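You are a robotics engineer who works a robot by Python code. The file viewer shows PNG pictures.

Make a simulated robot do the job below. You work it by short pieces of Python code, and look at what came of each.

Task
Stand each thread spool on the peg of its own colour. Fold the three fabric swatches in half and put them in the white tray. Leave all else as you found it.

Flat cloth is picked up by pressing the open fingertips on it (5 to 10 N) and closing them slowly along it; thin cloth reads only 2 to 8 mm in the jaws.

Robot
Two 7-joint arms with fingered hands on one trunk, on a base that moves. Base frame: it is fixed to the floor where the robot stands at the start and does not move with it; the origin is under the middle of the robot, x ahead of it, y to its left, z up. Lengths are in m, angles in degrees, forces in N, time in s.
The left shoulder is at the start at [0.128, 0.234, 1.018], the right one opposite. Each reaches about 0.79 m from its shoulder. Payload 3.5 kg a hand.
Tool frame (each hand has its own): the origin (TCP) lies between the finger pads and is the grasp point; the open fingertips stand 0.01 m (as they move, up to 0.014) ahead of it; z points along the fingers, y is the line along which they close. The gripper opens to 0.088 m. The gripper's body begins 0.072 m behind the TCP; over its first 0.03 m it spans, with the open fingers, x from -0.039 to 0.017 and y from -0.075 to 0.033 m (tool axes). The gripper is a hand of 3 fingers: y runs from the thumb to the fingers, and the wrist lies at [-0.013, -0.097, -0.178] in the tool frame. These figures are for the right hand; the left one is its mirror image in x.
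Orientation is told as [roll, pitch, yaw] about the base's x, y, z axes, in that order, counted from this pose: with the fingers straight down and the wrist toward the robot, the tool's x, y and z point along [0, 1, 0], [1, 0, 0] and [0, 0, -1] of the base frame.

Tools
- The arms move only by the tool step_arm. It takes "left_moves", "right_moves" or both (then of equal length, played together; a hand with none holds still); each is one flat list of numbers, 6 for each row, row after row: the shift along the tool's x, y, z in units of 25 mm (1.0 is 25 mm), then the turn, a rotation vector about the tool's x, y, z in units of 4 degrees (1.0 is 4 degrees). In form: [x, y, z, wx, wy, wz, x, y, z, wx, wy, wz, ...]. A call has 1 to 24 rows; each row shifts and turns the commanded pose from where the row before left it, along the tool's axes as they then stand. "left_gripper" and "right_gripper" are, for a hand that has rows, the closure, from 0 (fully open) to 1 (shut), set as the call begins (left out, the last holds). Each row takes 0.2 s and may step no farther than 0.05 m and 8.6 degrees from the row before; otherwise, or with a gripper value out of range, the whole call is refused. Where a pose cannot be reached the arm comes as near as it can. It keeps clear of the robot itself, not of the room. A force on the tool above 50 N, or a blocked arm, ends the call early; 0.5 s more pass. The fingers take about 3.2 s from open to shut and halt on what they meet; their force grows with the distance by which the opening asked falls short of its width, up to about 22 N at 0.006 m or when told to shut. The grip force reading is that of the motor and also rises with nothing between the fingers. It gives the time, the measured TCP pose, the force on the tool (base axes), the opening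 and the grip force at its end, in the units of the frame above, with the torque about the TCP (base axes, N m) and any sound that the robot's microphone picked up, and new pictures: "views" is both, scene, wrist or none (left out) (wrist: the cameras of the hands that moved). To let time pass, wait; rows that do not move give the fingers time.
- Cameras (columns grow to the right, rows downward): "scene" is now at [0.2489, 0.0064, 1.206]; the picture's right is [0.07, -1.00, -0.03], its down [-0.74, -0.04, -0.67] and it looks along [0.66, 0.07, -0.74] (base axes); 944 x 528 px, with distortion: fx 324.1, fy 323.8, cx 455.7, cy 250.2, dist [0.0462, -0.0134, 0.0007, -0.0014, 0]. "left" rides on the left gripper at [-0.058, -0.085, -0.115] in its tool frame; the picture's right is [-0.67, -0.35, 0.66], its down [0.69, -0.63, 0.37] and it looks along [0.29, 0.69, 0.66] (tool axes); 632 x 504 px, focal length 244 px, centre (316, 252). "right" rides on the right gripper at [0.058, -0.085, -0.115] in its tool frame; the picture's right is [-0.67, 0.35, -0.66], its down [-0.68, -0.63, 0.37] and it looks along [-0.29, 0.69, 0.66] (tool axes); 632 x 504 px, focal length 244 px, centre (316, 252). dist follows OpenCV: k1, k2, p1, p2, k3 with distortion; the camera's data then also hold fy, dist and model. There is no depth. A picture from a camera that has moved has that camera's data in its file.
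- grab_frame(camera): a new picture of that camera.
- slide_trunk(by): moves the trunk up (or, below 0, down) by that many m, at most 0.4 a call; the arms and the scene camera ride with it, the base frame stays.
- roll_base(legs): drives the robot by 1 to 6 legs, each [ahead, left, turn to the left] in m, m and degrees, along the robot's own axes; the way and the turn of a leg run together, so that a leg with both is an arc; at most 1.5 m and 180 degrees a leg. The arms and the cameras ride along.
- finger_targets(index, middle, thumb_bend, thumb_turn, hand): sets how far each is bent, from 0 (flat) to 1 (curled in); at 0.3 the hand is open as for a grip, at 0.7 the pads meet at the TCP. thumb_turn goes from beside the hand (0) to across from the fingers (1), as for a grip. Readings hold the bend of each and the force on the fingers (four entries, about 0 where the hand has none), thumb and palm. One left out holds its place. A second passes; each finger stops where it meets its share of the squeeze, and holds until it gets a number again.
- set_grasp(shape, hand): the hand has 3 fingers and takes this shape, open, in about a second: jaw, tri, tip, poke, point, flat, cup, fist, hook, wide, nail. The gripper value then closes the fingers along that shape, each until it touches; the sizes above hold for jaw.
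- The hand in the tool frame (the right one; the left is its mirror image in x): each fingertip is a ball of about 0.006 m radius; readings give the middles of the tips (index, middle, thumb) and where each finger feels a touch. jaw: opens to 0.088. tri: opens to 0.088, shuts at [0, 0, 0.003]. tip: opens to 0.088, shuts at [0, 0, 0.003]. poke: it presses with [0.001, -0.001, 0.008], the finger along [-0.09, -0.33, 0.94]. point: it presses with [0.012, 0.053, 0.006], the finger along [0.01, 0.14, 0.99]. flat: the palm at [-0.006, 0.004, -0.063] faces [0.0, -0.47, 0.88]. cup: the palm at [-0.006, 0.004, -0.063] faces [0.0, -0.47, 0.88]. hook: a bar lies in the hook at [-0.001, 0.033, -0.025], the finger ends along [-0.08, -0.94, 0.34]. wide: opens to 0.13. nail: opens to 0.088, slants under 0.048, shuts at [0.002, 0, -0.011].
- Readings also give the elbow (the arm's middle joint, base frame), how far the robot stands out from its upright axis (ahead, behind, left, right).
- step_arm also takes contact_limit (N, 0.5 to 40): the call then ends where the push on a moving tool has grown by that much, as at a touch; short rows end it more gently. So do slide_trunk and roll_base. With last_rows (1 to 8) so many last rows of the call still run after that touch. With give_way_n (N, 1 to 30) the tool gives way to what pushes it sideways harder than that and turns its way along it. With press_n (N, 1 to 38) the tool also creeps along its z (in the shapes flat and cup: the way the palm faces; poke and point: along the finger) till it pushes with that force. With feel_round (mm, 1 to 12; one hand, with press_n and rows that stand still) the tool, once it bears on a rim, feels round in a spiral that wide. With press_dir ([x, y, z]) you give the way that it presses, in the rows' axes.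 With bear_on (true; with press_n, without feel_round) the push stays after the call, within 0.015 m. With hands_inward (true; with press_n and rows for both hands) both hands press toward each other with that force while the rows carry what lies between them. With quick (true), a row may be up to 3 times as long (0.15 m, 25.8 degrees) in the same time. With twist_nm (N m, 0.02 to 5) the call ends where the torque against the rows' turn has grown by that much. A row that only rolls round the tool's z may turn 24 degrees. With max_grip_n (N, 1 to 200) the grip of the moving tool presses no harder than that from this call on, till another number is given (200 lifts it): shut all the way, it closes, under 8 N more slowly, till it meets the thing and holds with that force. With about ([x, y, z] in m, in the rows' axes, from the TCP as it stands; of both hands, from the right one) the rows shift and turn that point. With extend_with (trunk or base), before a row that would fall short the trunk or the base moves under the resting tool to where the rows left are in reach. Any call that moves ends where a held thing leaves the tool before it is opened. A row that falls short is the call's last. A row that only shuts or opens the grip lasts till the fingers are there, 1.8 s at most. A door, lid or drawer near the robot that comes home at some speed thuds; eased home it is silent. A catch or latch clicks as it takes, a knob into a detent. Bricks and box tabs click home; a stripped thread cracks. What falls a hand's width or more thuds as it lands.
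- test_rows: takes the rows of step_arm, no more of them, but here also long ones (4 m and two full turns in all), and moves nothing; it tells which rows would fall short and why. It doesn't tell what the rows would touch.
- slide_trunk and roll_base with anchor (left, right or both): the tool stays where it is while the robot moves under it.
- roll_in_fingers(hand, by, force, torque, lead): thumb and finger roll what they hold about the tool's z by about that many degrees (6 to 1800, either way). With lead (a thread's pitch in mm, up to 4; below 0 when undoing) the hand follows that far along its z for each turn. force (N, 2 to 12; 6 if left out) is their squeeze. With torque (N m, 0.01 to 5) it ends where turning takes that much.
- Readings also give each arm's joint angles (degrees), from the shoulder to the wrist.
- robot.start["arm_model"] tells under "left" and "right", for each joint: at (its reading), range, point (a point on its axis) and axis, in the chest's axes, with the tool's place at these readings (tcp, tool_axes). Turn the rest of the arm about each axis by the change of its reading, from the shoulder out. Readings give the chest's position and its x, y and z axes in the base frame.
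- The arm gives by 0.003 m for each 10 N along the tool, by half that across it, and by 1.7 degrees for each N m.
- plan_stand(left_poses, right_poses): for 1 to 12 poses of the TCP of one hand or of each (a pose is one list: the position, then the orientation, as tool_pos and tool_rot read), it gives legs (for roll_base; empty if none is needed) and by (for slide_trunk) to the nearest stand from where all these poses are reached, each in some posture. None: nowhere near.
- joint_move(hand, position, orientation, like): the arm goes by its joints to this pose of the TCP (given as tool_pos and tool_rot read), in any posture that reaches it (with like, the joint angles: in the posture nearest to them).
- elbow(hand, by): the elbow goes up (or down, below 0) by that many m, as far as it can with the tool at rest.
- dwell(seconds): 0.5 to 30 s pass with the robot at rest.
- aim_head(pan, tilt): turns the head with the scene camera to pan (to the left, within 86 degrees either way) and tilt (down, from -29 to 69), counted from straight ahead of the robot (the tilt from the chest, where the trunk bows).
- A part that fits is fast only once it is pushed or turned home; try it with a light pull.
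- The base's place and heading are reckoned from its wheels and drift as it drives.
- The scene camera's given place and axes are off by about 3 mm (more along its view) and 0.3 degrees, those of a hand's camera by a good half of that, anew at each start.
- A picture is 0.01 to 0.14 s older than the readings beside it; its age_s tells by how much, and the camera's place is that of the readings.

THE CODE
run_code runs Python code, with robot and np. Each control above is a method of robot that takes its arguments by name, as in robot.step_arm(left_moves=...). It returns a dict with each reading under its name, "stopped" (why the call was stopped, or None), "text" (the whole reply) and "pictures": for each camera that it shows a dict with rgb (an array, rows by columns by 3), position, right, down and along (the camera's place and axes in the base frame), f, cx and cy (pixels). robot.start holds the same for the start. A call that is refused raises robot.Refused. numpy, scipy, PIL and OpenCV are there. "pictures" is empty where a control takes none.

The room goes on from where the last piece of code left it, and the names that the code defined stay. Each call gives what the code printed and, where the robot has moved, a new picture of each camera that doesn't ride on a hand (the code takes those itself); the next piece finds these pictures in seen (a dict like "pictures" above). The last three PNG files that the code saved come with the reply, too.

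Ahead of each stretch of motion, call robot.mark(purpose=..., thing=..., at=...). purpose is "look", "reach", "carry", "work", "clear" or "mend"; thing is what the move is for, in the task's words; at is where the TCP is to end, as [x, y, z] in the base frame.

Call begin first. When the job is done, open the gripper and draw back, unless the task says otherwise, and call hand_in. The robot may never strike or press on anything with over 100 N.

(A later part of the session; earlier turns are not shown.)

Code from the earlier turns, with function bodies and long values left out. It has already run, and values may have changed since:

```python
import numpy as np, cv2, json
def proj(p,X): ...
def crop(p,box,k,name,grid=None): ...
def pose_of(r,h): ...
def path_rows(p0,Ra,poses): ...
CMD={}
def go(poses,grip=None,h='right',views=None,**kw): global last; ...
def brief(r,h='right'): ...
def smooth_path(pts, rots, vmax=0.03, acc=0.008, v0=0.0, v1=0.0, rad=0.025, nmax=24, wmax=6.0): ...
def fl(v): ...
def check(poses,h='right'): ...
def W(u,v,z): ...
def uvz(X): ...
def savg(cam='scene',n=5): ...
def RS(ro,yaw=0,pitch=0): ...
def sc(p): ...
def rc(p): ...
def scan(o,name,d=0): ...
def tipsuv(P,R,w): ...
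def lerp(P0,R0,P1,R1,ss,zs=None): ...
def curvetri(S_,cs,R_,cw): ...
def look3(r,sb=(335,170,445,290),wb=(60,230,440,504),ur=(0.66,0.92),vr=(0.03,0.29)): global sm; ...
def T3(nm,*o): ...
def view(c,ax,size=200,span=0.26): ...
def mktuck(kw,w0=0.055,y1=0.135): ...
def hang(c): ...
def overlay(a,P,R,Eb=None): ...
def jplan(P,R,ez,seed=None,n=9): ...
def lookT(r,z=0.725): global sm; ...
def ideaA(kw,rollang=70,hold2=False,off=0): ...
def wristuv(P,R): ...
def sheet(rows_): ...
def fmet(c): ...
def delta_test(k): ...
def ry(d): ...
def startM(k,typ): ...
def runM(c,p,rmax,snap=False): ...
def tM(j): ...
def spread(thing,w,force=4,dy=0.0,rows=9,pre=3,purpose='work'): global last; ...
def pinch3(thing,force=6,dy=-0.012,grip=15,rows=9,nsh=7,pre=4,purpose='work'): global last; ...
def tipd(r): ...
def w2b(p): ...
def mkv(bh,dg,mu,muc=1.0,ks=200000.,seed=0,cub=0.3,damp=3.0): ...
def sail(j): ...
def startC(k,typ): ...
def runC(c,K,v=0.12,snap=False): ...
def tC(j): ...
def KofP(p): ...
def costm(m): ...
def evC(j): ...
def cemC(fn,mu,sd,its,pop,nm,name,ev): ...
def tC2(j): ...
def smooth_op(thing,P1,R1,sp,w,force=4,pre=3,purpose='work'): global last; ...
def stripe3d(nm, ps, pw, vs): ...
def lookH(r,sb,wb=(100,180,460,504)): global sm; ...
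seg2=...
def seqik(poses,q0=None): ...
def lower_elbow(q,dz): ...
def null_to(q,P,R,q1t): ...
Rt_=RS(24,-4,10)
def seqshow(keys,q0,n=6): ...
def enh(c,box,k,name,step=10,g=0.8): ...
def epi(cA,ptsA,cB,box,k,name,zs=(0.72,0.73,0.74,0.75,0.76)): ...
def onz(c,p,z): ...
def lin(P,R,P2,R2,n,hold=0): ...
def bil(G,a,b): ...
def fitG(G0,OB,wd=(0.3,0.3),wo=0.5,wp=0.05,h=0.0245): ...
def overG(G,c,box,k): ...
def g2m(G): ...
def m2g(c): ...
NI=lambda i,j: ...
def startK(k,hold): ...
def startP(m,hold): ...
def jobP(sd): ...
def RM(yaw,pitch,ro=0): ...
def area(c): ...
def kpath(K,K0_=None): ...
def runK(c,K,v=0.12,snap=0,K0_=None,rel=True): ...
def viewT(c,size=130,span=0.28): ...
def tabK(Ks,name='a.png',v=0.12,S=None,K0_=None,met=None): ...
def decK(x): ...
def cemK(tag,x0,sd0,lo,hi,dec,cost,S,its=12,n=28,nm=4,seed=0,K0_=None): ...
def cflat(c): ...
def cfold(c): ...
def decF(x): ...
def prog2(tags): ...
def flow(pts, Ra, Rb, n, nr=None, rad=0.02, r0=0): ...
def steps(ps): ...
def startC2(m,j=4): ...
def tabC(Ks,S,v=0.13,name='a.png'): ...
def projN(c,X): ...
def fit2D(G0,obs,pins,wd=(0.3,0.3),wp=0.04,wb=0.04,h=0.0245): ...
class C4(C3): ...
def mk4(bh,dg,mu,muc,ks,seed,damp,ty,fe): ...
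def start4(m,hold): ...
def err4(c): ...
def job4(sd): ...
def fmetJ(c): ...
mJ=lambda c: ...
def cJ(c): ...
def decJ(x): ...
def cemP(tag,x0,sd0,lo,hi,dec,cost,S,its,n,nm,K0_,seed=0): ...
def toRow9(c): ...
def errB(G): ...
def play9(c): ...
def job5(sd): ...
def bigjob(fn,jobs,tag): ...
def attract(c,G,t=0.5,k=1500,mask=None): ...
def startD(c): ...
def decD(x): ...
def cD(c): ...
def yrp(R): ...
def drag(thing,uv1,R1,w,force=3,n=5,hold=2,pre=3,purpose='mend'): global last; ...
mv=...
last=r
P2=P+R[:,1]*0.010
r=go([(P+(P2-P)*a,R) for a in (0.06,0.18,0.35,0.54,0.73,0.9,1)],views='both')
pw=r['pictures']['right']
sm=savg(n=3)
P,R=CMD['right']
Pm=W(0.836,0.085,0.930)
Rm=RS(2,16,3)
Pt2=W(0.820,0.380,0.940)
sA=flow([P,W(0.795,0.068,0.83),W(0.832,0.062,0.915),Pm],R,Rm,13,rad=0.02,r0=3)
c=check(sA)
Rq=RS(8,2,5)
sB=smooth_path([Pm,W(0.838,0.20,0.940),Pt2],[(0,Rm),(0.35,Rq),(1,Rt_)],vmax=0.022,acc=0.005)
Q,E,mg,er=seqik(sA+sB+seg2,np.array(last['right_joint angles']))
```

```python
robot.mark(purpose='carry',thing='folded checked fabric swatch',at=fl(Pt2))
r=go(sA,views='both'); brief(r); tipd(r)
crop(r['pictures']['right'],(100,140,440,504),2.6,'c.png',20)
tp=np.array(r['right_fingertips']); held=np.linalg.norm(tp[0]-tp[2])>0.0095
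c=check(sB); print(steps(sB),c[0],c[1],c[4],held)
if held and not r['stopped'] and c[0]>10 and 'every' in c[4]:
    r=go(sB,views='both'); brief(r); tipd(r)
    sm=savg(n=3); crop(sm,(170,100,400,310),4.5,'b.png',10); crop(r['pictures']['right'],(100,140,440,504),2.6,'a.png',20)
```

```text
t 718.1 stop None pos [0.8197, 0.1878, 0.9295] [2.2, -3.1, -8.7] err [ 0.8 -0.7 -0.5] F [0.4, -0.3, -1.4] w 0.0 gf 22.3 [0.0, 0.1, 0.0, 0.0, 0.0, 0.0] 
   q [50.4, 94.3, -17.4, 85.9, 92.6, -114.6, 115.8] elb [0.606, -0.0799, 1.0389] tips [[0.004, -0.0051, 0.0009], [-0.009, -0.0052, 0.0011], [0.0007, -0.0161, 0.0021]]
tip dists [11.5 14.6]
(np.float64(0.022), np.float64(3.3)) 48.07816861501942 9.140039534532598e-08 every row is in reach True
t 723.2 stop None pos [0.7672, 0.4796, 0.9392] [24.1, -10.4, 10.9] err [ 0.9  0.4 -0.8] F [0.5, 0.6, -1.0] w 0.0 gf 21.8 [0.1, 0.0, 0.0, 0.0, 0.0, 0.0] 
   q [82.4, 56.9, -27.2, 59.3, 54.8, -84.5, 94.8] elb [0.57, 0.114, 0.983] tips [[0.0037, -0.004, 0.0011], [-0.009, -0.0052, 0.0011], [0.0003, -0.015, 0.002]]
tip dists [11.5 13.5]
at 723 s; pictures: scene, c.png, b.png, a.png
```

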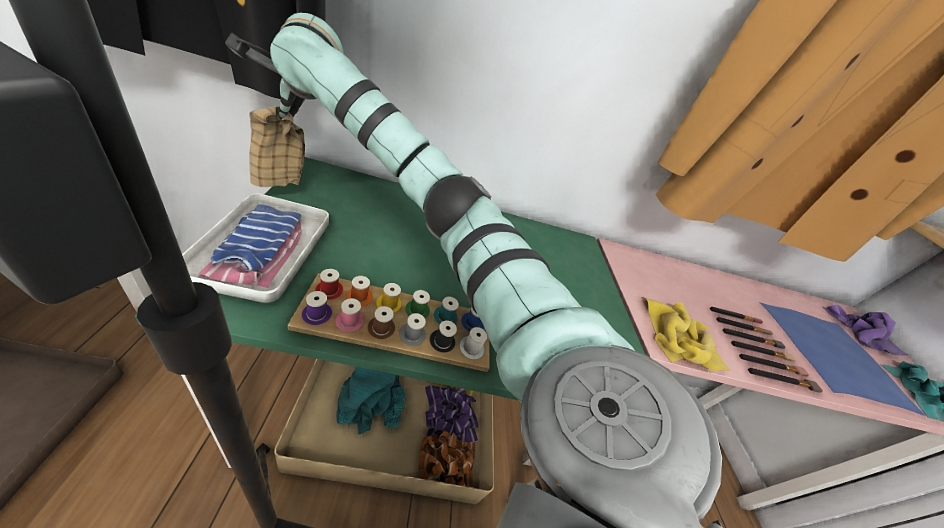

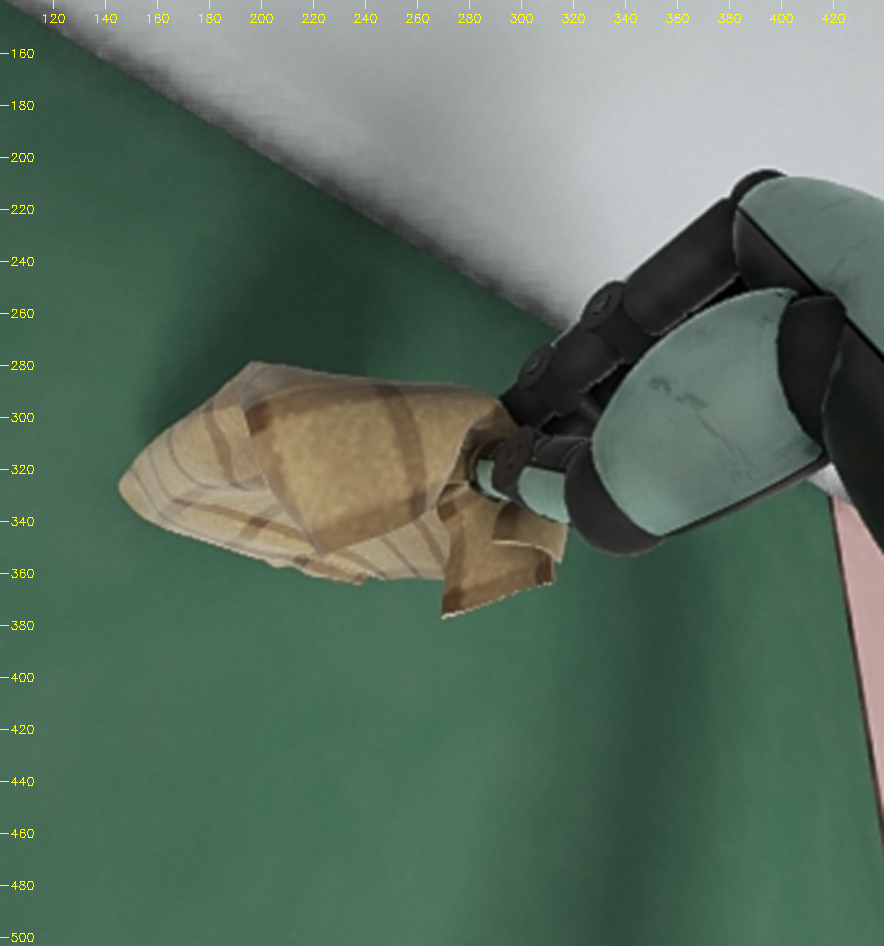

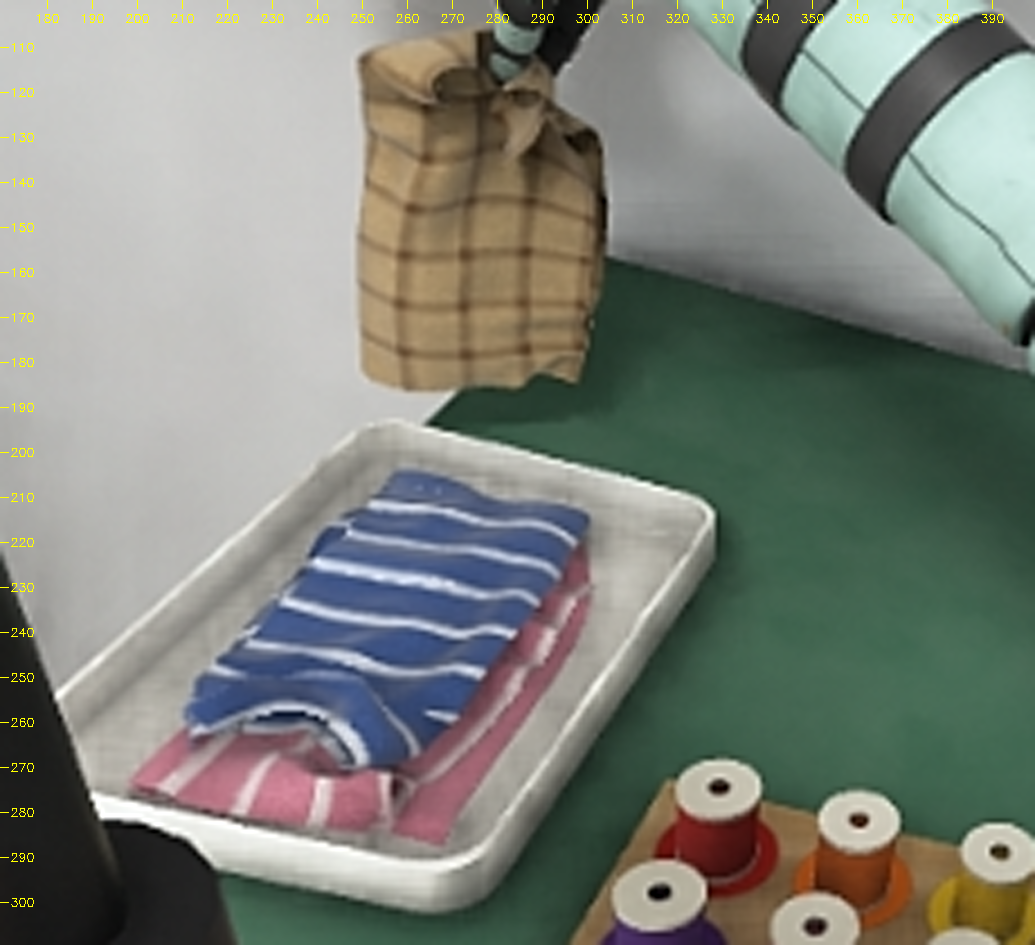

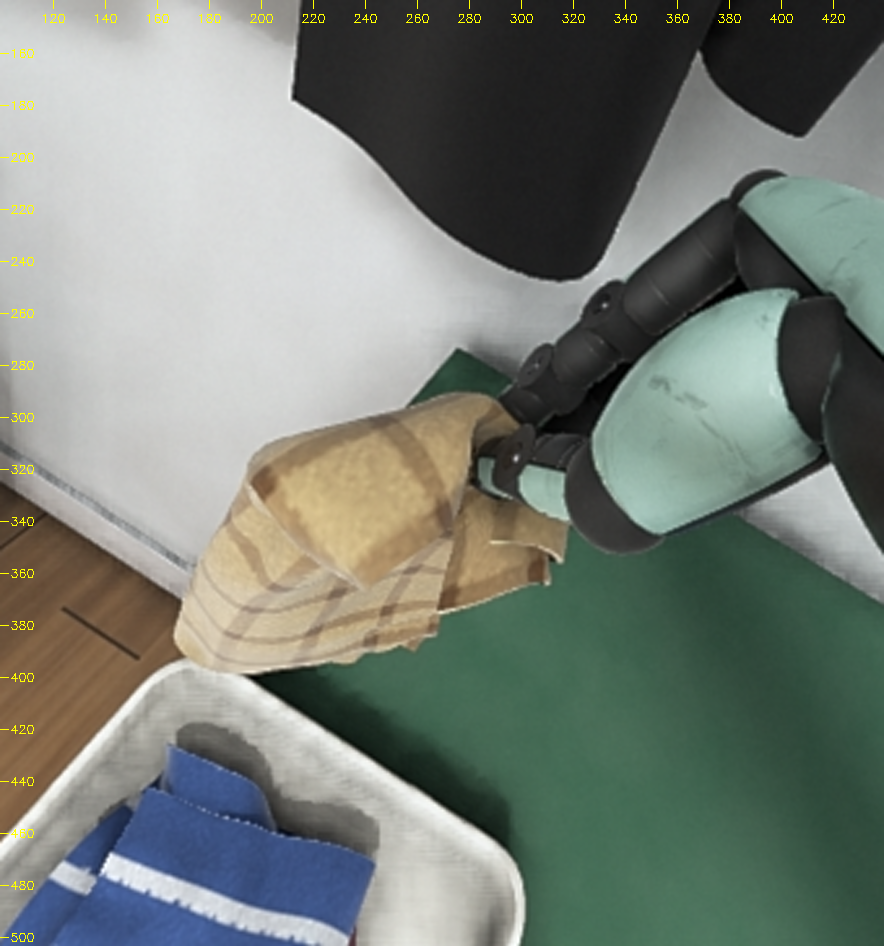

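```python
pw=r['pictures']['right']; cw=rc(pw); cs=sc(sm)
enh(pw,(150,280,330,420),6,'a.png',10); enh(sm,(240,100,315,195),10,'b.png',5)
T3('spine bottom',(cw,(168,386)),(cs,(250,181)))
T3('free bottom',(cw,(259,389)),(cs,(298,184)))
T3('mid bottom',(cw,(204,398)),(cs,(273,185.5)))
T3('near corner bottom layer',(cw,(268,374)),(cs,(283,134.5)))
T3('near spine end',(cw,(238,365)),(cs,(265,122.5)))
T3('spine kink',(cw,(195,325)),(cs,(249.5,113)))
print(uvz(CMD['right'][0]))
```

```text
spine bottom [0.7892 0.449  0.7803] [1.4 0.7]
free bottom [0.8327 0.3744 0.773 ] [0.2 0.1]
mid bottom [0.8001 0.4136 0.7748] [2.5 1.2]
near corner bottom layer [0.7872 0.3761 0.9039] [1.9 0.6]
near spine end [0.7698 0.3935 0.9273] [3.2 1. ]
spine kink [0.7719 0.42   0.9347] [1.1 0.3]
[0.82 0.38 0.94]
at 723 s; pictures: a.png, b.png
```

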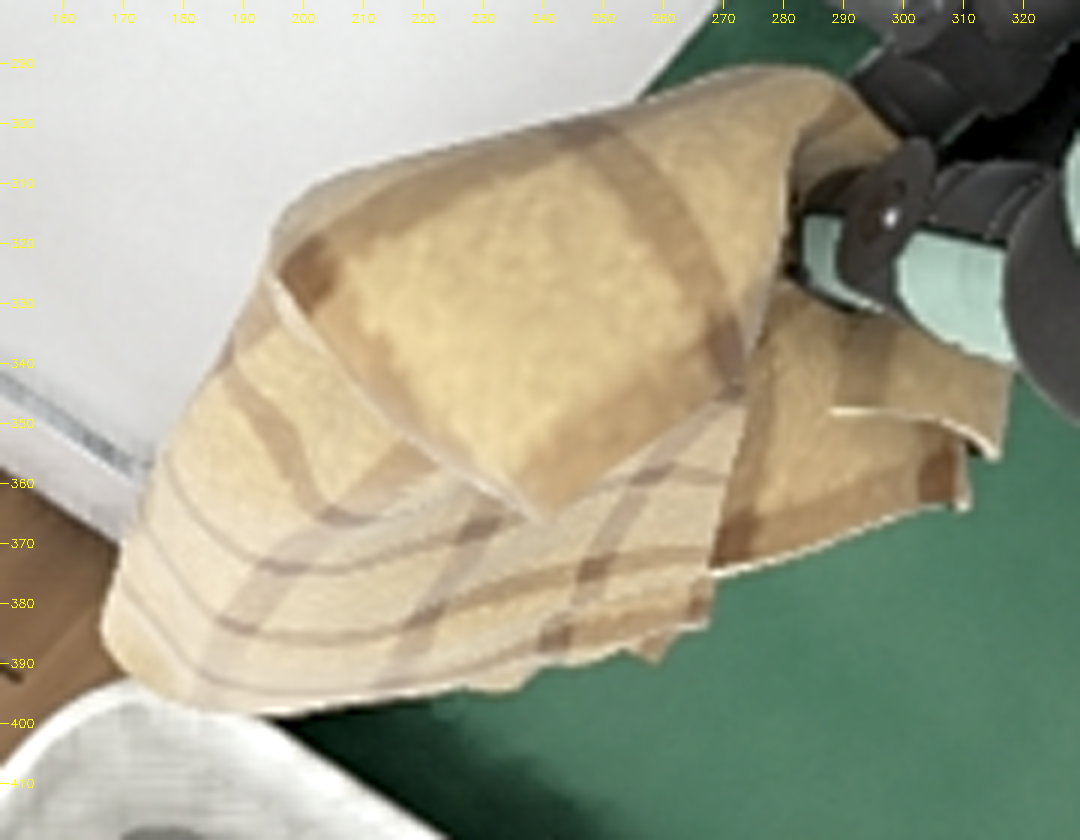

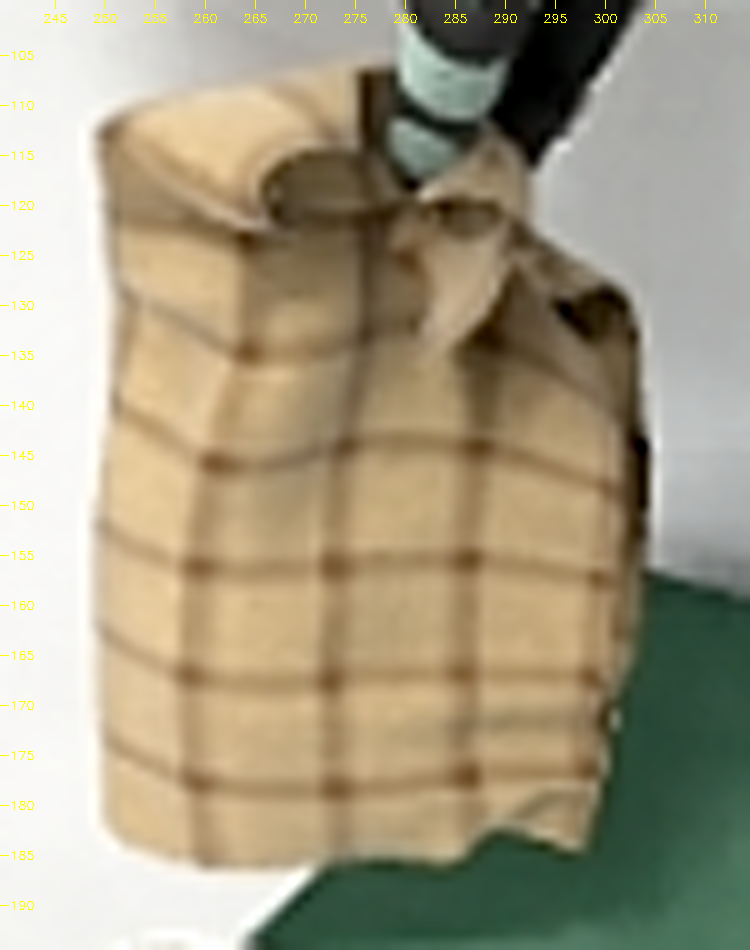

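```python
q0=np.array(last['right_joint angles'])
for ro,ya in ((16,14),(12,16),(20,16)):
    keys=[CMD['right'],(W(0.812,0.348,0.922),RS(ro,ya,7)),(W(0.75,0.35,0.875),RS(ro-2,ya-2,5)),(W(0.67,0.36,0.82),RS(11,5,2)),(W(0.617,0.366,0.765),RS(9,-2,0))]
    print(ro,ya); Q=seqshow(keys,q0,n=8)
```

```text
16 14
mg 33.2 er 0.0
[0.812 0.348 0.922] [  86.   52.  -28.   56.   55. -110.  116.] [0.569 0.067 0.984]
[0.75  0.35  0.875] [  76.   50.  -25.   72.   62. -123.  129.] [0.567 0.053 0.94 ]
[0.67 0.36 0.82] [  69.   46.  -26.   85.   67. -131.  136.] [0.554 0.048 0.897]
[0.617 0.366 0.765] [  64.   43.  -30.   90.   65. -128.  136.] [0.542 0.042 0.868]
12 16
mg 32.6 er 0.0
[0.812 0.348 0.922] [  89.   50.  -30.   49.   54. -112.  115.] [0.56  0.086 0.995]
[0.75  0.35  0.875] [  79.   48.  -25.   67.   62. -127.  129.] [0.56  0.07  0.945]
[0.67 0.36 0.82] [  68.   45.  -24.   85.   66. -131.  136.] [0.552 0.05  0.893]
[0.617 0.366 0.765] [  63.   42.  -28.   90.   64. -128.  135.] [0.539 0.043 0.864]
20 16
mg 33.3 er 0.0
[0.812 0.348 0.922] [  83.   53.  -27.   60.   54. -109.  120.] [0.572 0.059 0.977]
[0.75  0.35  0.875] [  74.   51.  -25.   75.   60. -121.  132.] [0.569 0.045 0.934]
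[0.67 0.36 0.82] [  69.   46.  -26.   85.   67. -131.  136.] [0.554 0.048 0.898]
[0.617 0.366 0.765] [  64.   43.  -30.   90.   65. -127.  136.] [0.542 0.042 0.868]
at 723 s; pictures: none, as the robot has not moved
```

```python
P,R=CMD['right']; P1=W(0.810,0.348,0.921); R1=RS(16,14,7)
ps=flow([P,P1],R,R1,8); c=check(ps); print(c[0],c[4])
robot.mark(purpose='carry',thing='folded checked fabric swatch',at=fl(W(0.617,0.366,0.765)))
r=go(ps,views='both'); brief(r); tipd(r)
pw=r['pictures']['right']; sm=savg(n=3)
crop(sm,(170,110,400,310),4.5,'c.png',10); enh(pw,(130,280,330,480),5,'a.png',10); enh(sm,(255,115,335,215),10,'b.png',5)
```

```text
53.825614827043424 every row is in reach
t 725.5 stop None pos [0.7607, 0.4458, 0.9201] [15.9, -7.2, -7.0] err [ 0.4 -0.4 -0.9] F [-1.3, 0.4, -0.7] w 0.0 gf 22.1 [0.0, 0.0, 0.0, 0.0, 0.0, 0.0] 
   q [84.6, 52.0, -27.1, 57.5, 54.3, -110.4, 116.4] elb [0.556, 0.136, 0.98] tips [[0.0037, -0.004, 0.0011], [-0.009, -0.0052, 0.0011], [0.0003, -0.015, 0.002]]
tip dists [11.5 13.5]
at 726 s; pictures: scene, c.png, a.png, b.png
```

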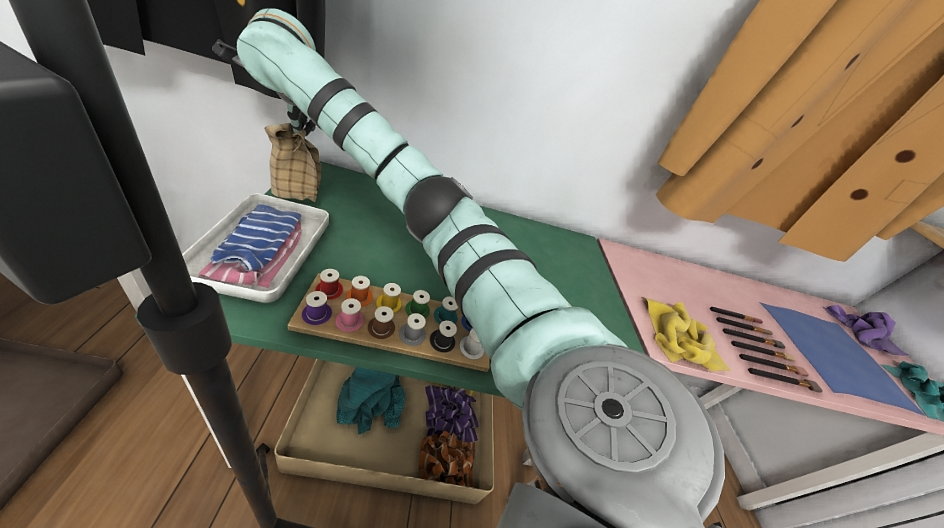

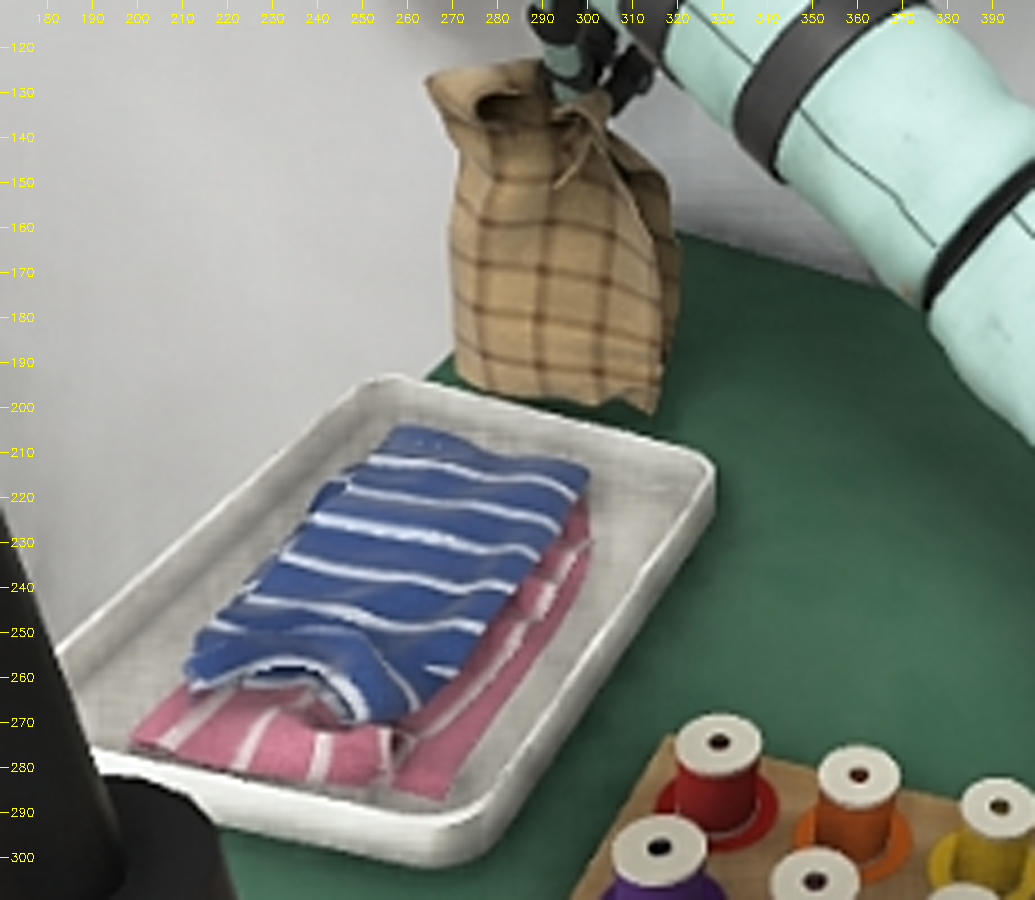

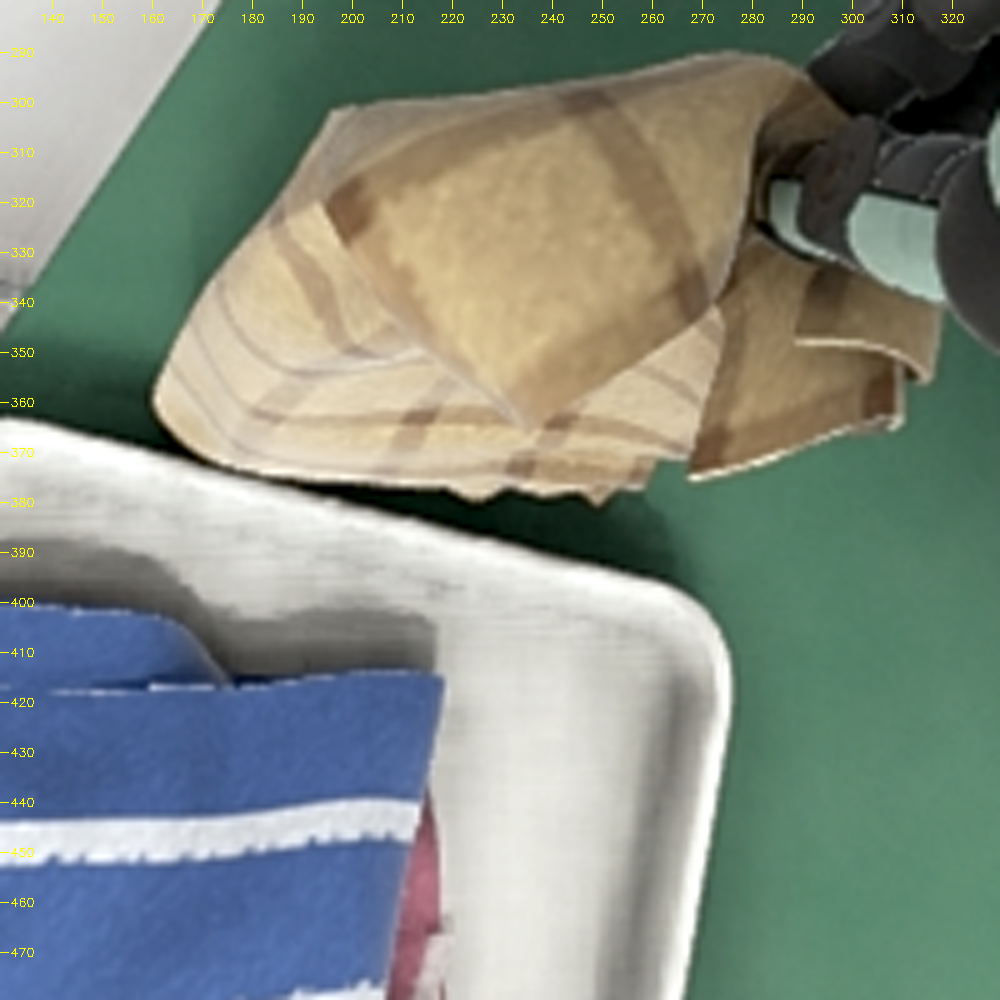

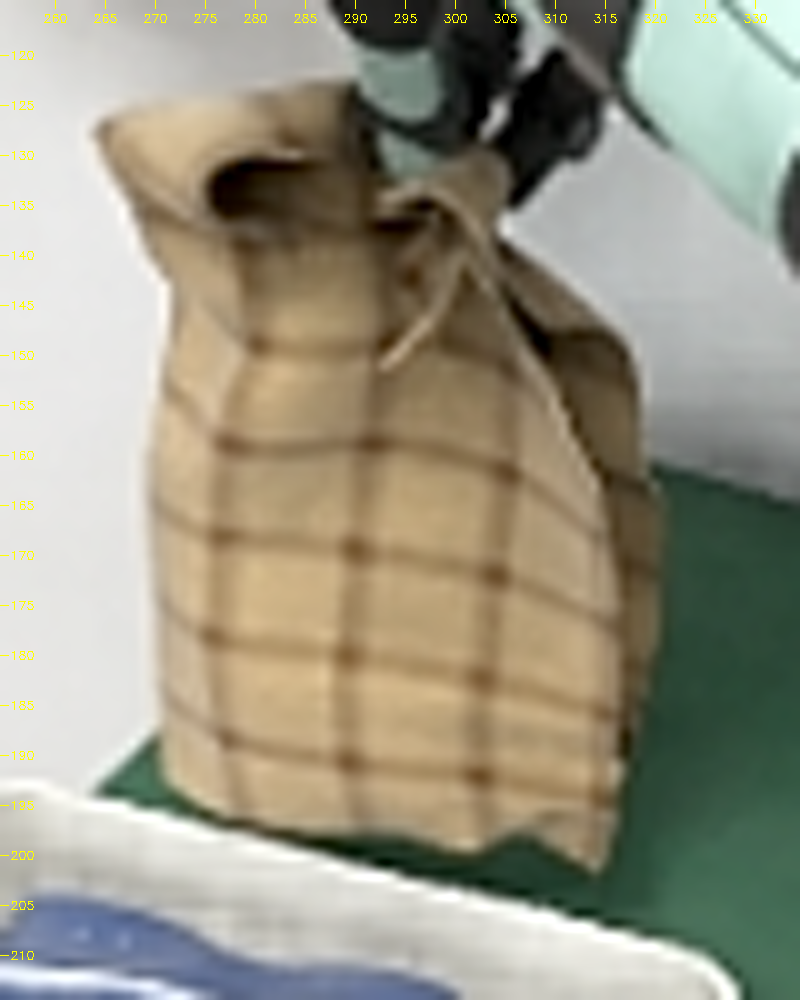

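```python
cw=rc(pw); cs=sc(sm)
T3('spine bottom',(cw,(161,361)),(cs,(270.7,192)))
T3('mid bottom',(cw,(197,376)),(cs,(290,197.5)))
T3('free bottom',(cw,(249,380)),(cs,(314.5,202)))
P,R=CMD['right']
Pe=W(0.618,0.364,0.770); Re=RS(12,-2,-1)
pts=[P,W(0.812,0.348,0.899),W(0.785,0.349,0.888),W(0.75,0.351,0.873),W(0.71,0.355,0.85),W(0.67,0.359,0.822),W(0.635,0.363,0.792),Pe]
sL=smooth_path(pts,[(0,R),(0.3,RS(15,13,5)),(0.7,RS(13,5,2)),(1,Re)],vmax=0.016,acc=0.004,rad=0.012)
c=check(sL); print(len(sL),steps(sL),c[0],c[4],np.round(c[2][-1],3))
for p_,R_ in sL: print(uvz(p_).round(3),yrp(R_))
```

```text
spine bottom [0.8063 0.4188 0.7536] [2.4 1. ]
mid bottom [0.8035 0.3804 0.753 ] [1.  0.4]
free bottom [0.8113 0.3302 0.7532] [0.8 0.3]
20 (np.float64(0.016), np.float64(1.6)) 34.56065294841886 every row is in reach [0.534 0.102 0.863]
[0.81  0.348 0.919] [16.  14.   6.9]
[0.811 0.348 0.913] [15.9 13.9  6.8]
[0.81  0.348 0.903] [15.8 13.8  6.5]
[0.799 0.348 0.894] [15.6 13.6  6.2]
[0.785 0.349 0.888] [15.4 13.4  5.7]
[0.77  0.35  0.882] [15.2 13.2  5.3]
[0.756 0.351 0.875] [14.9 12.7  4.9]
[0.742 0.352 0.868] [14.6 11.5  4.5]
[0.728 0.353 0.86 ] [14.3 10.2  4. ]
[0.714 0.355 0.852] [13.9  9.   3.5]
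[0.701 0.356 0.844] [13.6  7.7  3.1]
[0.688 0.357 0.835] [13.3  6.5  2.6]
[0.675 0.358 0.826] [13.1  5.3  2.1]
[0.663 0.36  0.816] [12.8  3.9  1.5]
[0.651 0.361 0.806] [12.6  2.4  0.9]
[0.639 0.362 0.795] [12.4  1.   0.3]
[0.629 0.363 0.785] [12.2 -0.3 -0.3]
[0.623 0.364 0.777] [12.1 -1.2 -0.7]
[0.619 0.364 0.772] [12.  -1.8 -0.9]
[0.618 0.364 0.77 ] [12. -2. -1.]
at 726 s; pictures: scene
```

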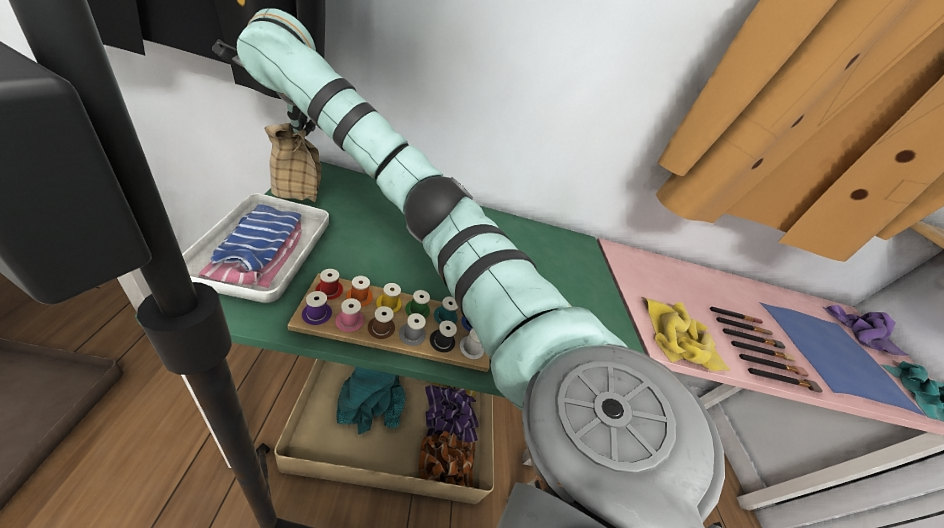

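```python
q0=np.array(last['right_joint angles'])
pts=[P,W(0.819,0.348,0.905),W(0.812,0.348,0.896),W(0.785,0.349,0.887),W(0.75,0.351,0.873),W(0.71,0.355,0.85),W(0.67,0.359,0.822),W(0.635,0.363,0.792),Pe]
for mid,end in (((15,5,2),(12,-2,-1)),((18,3,0),(12,-4,-3)),((20,3,0),(16,-4,-3)),((15,0,-2),(8,-5,-4)),((22,0,0),(10,-5,-3)),((10,0,-3),(6,-5,-4))):
    s_=smooth_path(pts,[(0,R),(0.3,RS(16,13,5)),(0.7,RS(*mid)),(1,RS(*end))],vmax=0.016,acc=0.004,rad=0.01)
    s2=s_+[(W(0.612,0.365,0.755),RS(*end)),(W(0.596,0.365,0.752),RS(*end))]
    Q,E,mg,er=seqik(s2,q0); print(mid,end,len(s_),round(mg),np.round(uvz(E[-3]),3),np.round(uvz(E[-1]),3),np.round(Q[-1]))
```

```text
(15, 5, 2) (12, -2, -1) 21 33 [ 0.544 -0.034  0.864] [ 0.535 -0.032  0.852] [  60.   41.  -29.   94.   63. -127.  139.]
(18, 3, 0) (12, -4, -3) 21 36 [ 0.546 -0.037  0.867] [ 0.538 -0.036  0.855] [  60.   42.  -29.   94.   65. -124.  136.]
(20, 3, 0) (16, -4, -3) 21 36 [ 0.547 -0.049  0.864] [ 0.54  -0.048  0.851] [  58.   44.  -28.   97.   62. -120.  136.]
(15, 0, -2) (8, -5, -4) 21 36 [ 0.546 -0.027  0.872] [ 0.538 -0.025  0.86 ] [  62.   42.  -29.   91.   68. -128.  134.]
(22, 0, 0) (10, -5, -3) 21 37 [ 0.548 -0.034  0.872] [ 0.54  -0.032  0.859] [  62.   43.  -30.   93.   66. -125.  135.]
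(10, 0, -3) (6, -5, -4) 21 34 [ 0.544 -0.02   0.873] [ 0.536 -0.019  0.86 ] [  63.   41.  -29.   90.   69. -130.  134.]
at 726 s; pictures: none, as the robot has not moved
```

```python
Eb=np.array(last['right_elbow']); px=np.ravel(proj(cs,Eb)); d=(Eb-np.array(sm['position']))@np.array(sm['along']); print(px,d, 'px per 50mm',0.05/d*324)
import cv2
im=sm['rgb'].copy(); cv2.circle(im,(int(px[0]),int(px[1])),int(0.05/d*324),(255,0,0),1)
crop({'rgb':im},(360,140,560,320),5,'a.png',20)
```

```text
[443.1562 210.757 ] 0.42584692 px per 50mm 38.04183907212479
at 726 s; pictures: a.png
```

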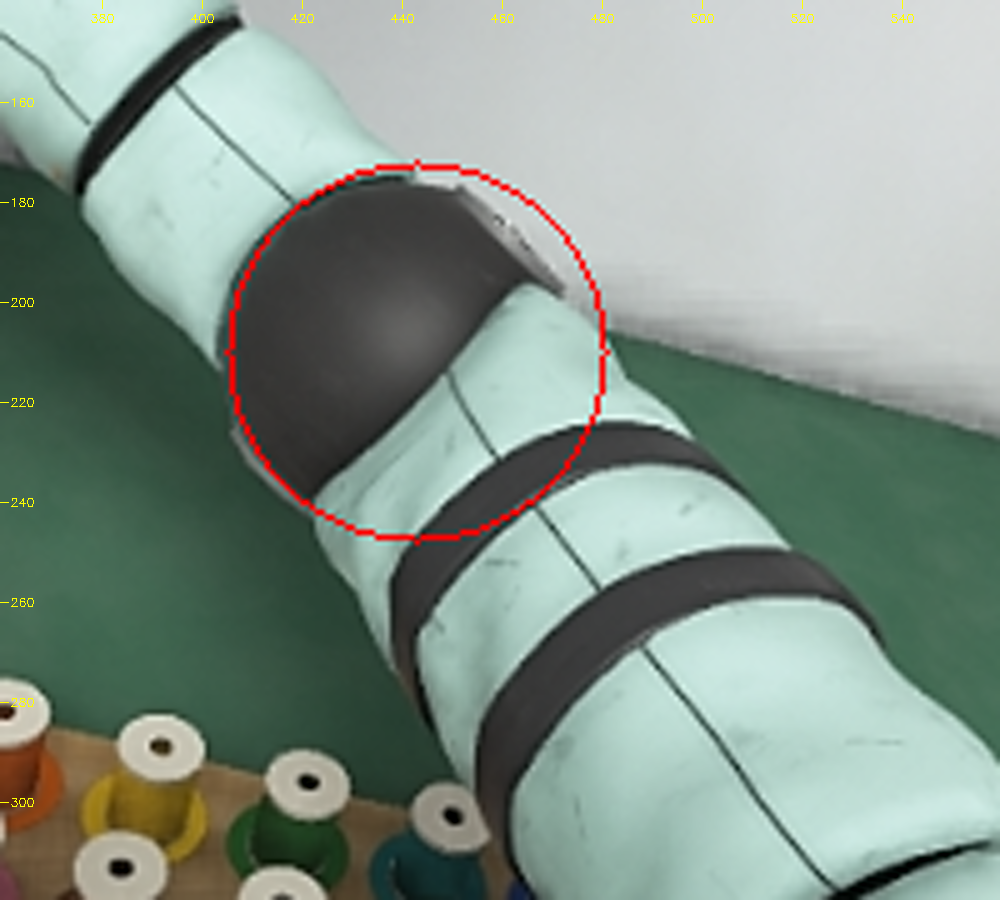

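```python
Pe=W(0.630,0.364,0.778); Re=RS(8,-4,-1)
pts=[P,W(0.819,0.348,0.905),W(0.812,0.348,0.896),W(0.785,0.349,0.887),W(0.75,0.351,0.873),W(0.71,0.355,0.85),W(0.67,0.359,0.82),Pe]
sL=smooth_path(pts,[(0,R),(0.3,RS(16,13,5)),(0.7,RS(14,3,0)),(1,Re)],vmax=0.016,acc=0.004,rad=0.01)
c=check(sL); print(len(sL),steps(sL),c[0],c[4],np.round(c[2][-1],3))
robot.mark(purpose='carry',thing='folded checked fabric swatch',at=fl(Pe))
if c[0]>10 and 'every' in c[4] and c[2][:,2].min()>0.86:
    r=go(sL,views='both'); brief(r); tipd(r); lookT(r,0.745)
```

```text
20 (np.float64(0.016), np.float64(1.9)) 37.37360930142269 every row is in reach [0.537 0.11  0.876]
t 729.7 stop None pos [0.5807, 0.4398, 0.7768] [7.9, 0.9, 11.1] err [ 0.9  0.2 -1.2] F [-1.2, -0.8, 0.3] w 0.0 gf 21.8 [0.0, 0.1, 0.1, 0.0, 0.0, 0.0] 
   q [65.2, 44.9, -29.3, 88.5, 67.0, -125.3, 130.8] elb [0.54, 0.108, 0.88] tips [[0.0037, -0.004, 0.0011], [-0.009, -0.0052, 0.0011], [0.0003, -0.015, 0.002]]
tip dists [11.5 13.5]
at 730 s; pictures: scene, b.png, a.png, c.png
```

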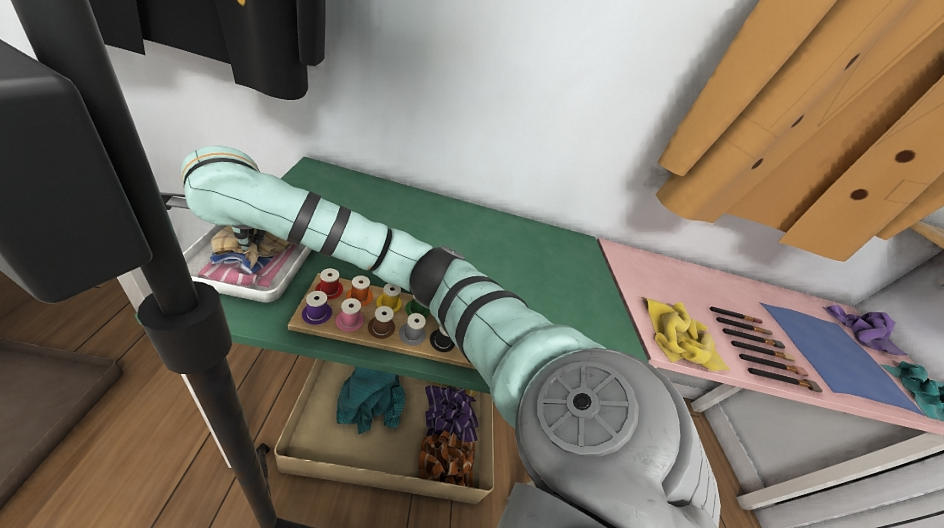

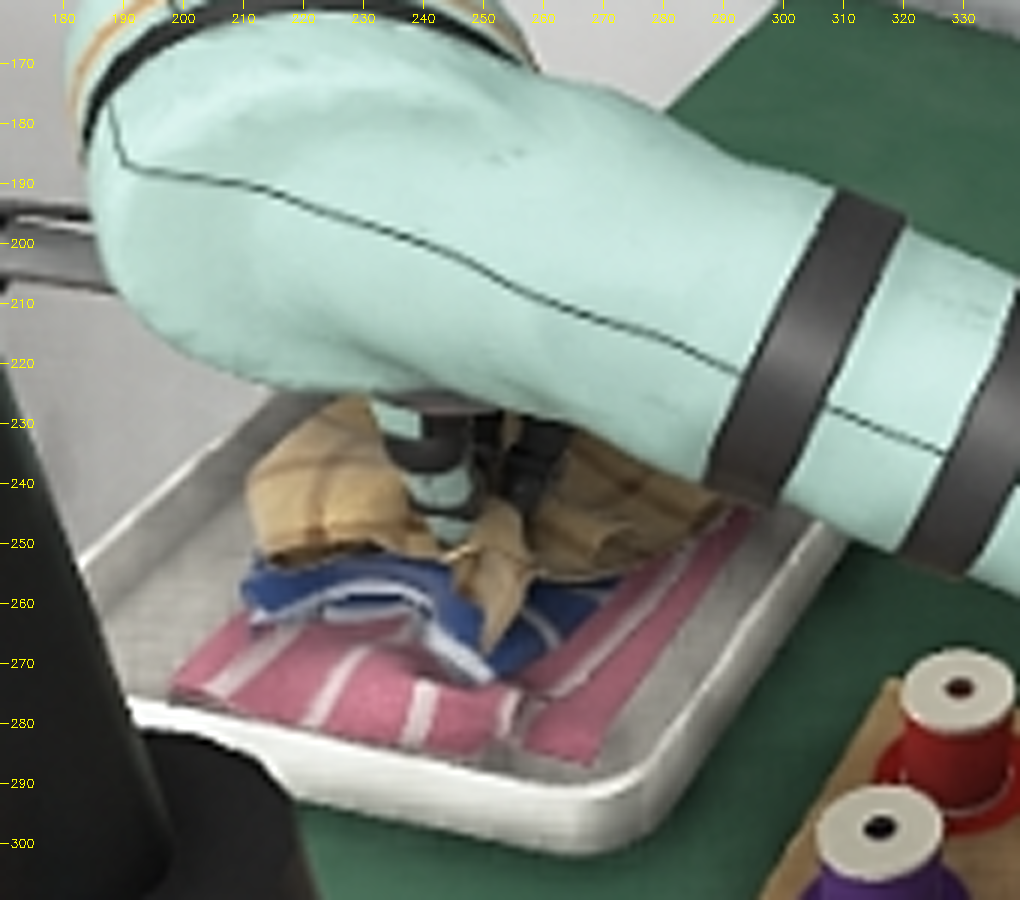

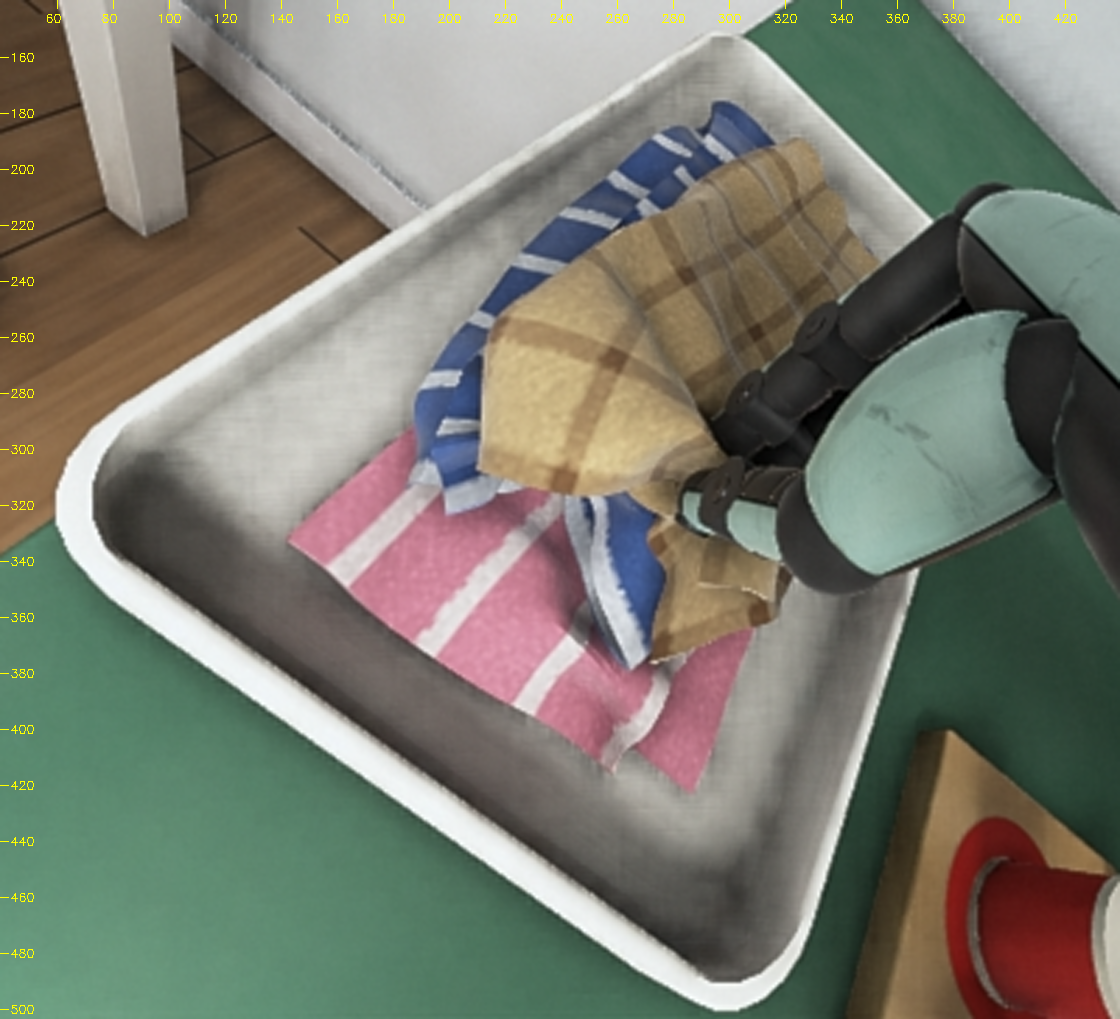

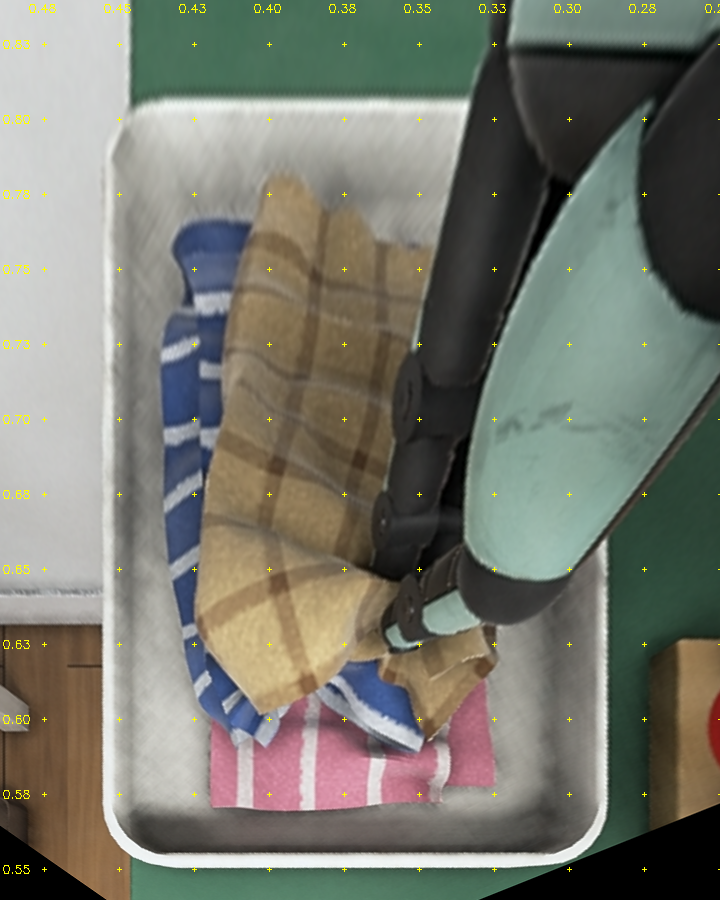

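```python
P,R=CMD['right']; R2=RS(5,-4,0); Pg=W(0.631,0.366,0.750)
ps=flow([P,Pg],R,R2,7); c=check(ps); print(c[0],c[4],np.round(c[2][-1],3))
robot.mark(purpose='carry',thing='folded checked fabric swatch',at=fl(Pg))
r=go(ps,views='wrist'); brief(r); tipd(r)
crop(r['pictures']['right'],(120,160,420,440),3.2,'d.png',20)
r=spread('let go of the checked fabric swatch and smooth its end',w=0.034,force=2.5,dy=-0.013,rows=8,pre=3,purpose='clear')
lookT(r,0.745)
```

```text
38.34247114430812 every row is in reach [0.533 0.114 0.873]
t 732.4 stop None pos [0.5818, 0.4421, 0.7481] [5.2, 0.0, 11.1] err [ 1.3  0.4 -1.9] F [-0.4, -0.3, -0.5] w 0.0 gf 22.2 [0.0, 0.0, 0.0, 0.0, 0.1, 0.1] 
   q [64.9, 43.1, -32.1, 84.7, 62.8, -122.1, 128.7] elb [0.533, 0.112, 0.872] tips [[0.0037, -0.004, 0.0011], [-0.009, -0.0052, 0.0011], [0.0003, -0.015, 0.002]]
tip dists [11.5 13.5]
pressed at z 0.7456 [1.2, 1.2, -0.8]
t 735.4 stop None pos [0.5687, 0.4392, 0.742] [5.2, 0.0, 11.1] err [0.  0.  1.1] F [1.1, 0.1, -0.3] w 0.0341 gf 0.2 [0.1, 0.0, 0.0, 0.1, 0.1, 0.0] 
   q [63.8, 42.1, -32.2, 86.7, 62.9, -124.2, 131.3] elb [0.529, 0.111, 0.865] tips [[0.0049, 0.0231, 0.0032], [-0.0105, 0.0232, 0.0025], [-0.0004, -0.0242, 0.0026]]
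at 735 s; pictures: scene, b.png, a.png, c.png
```

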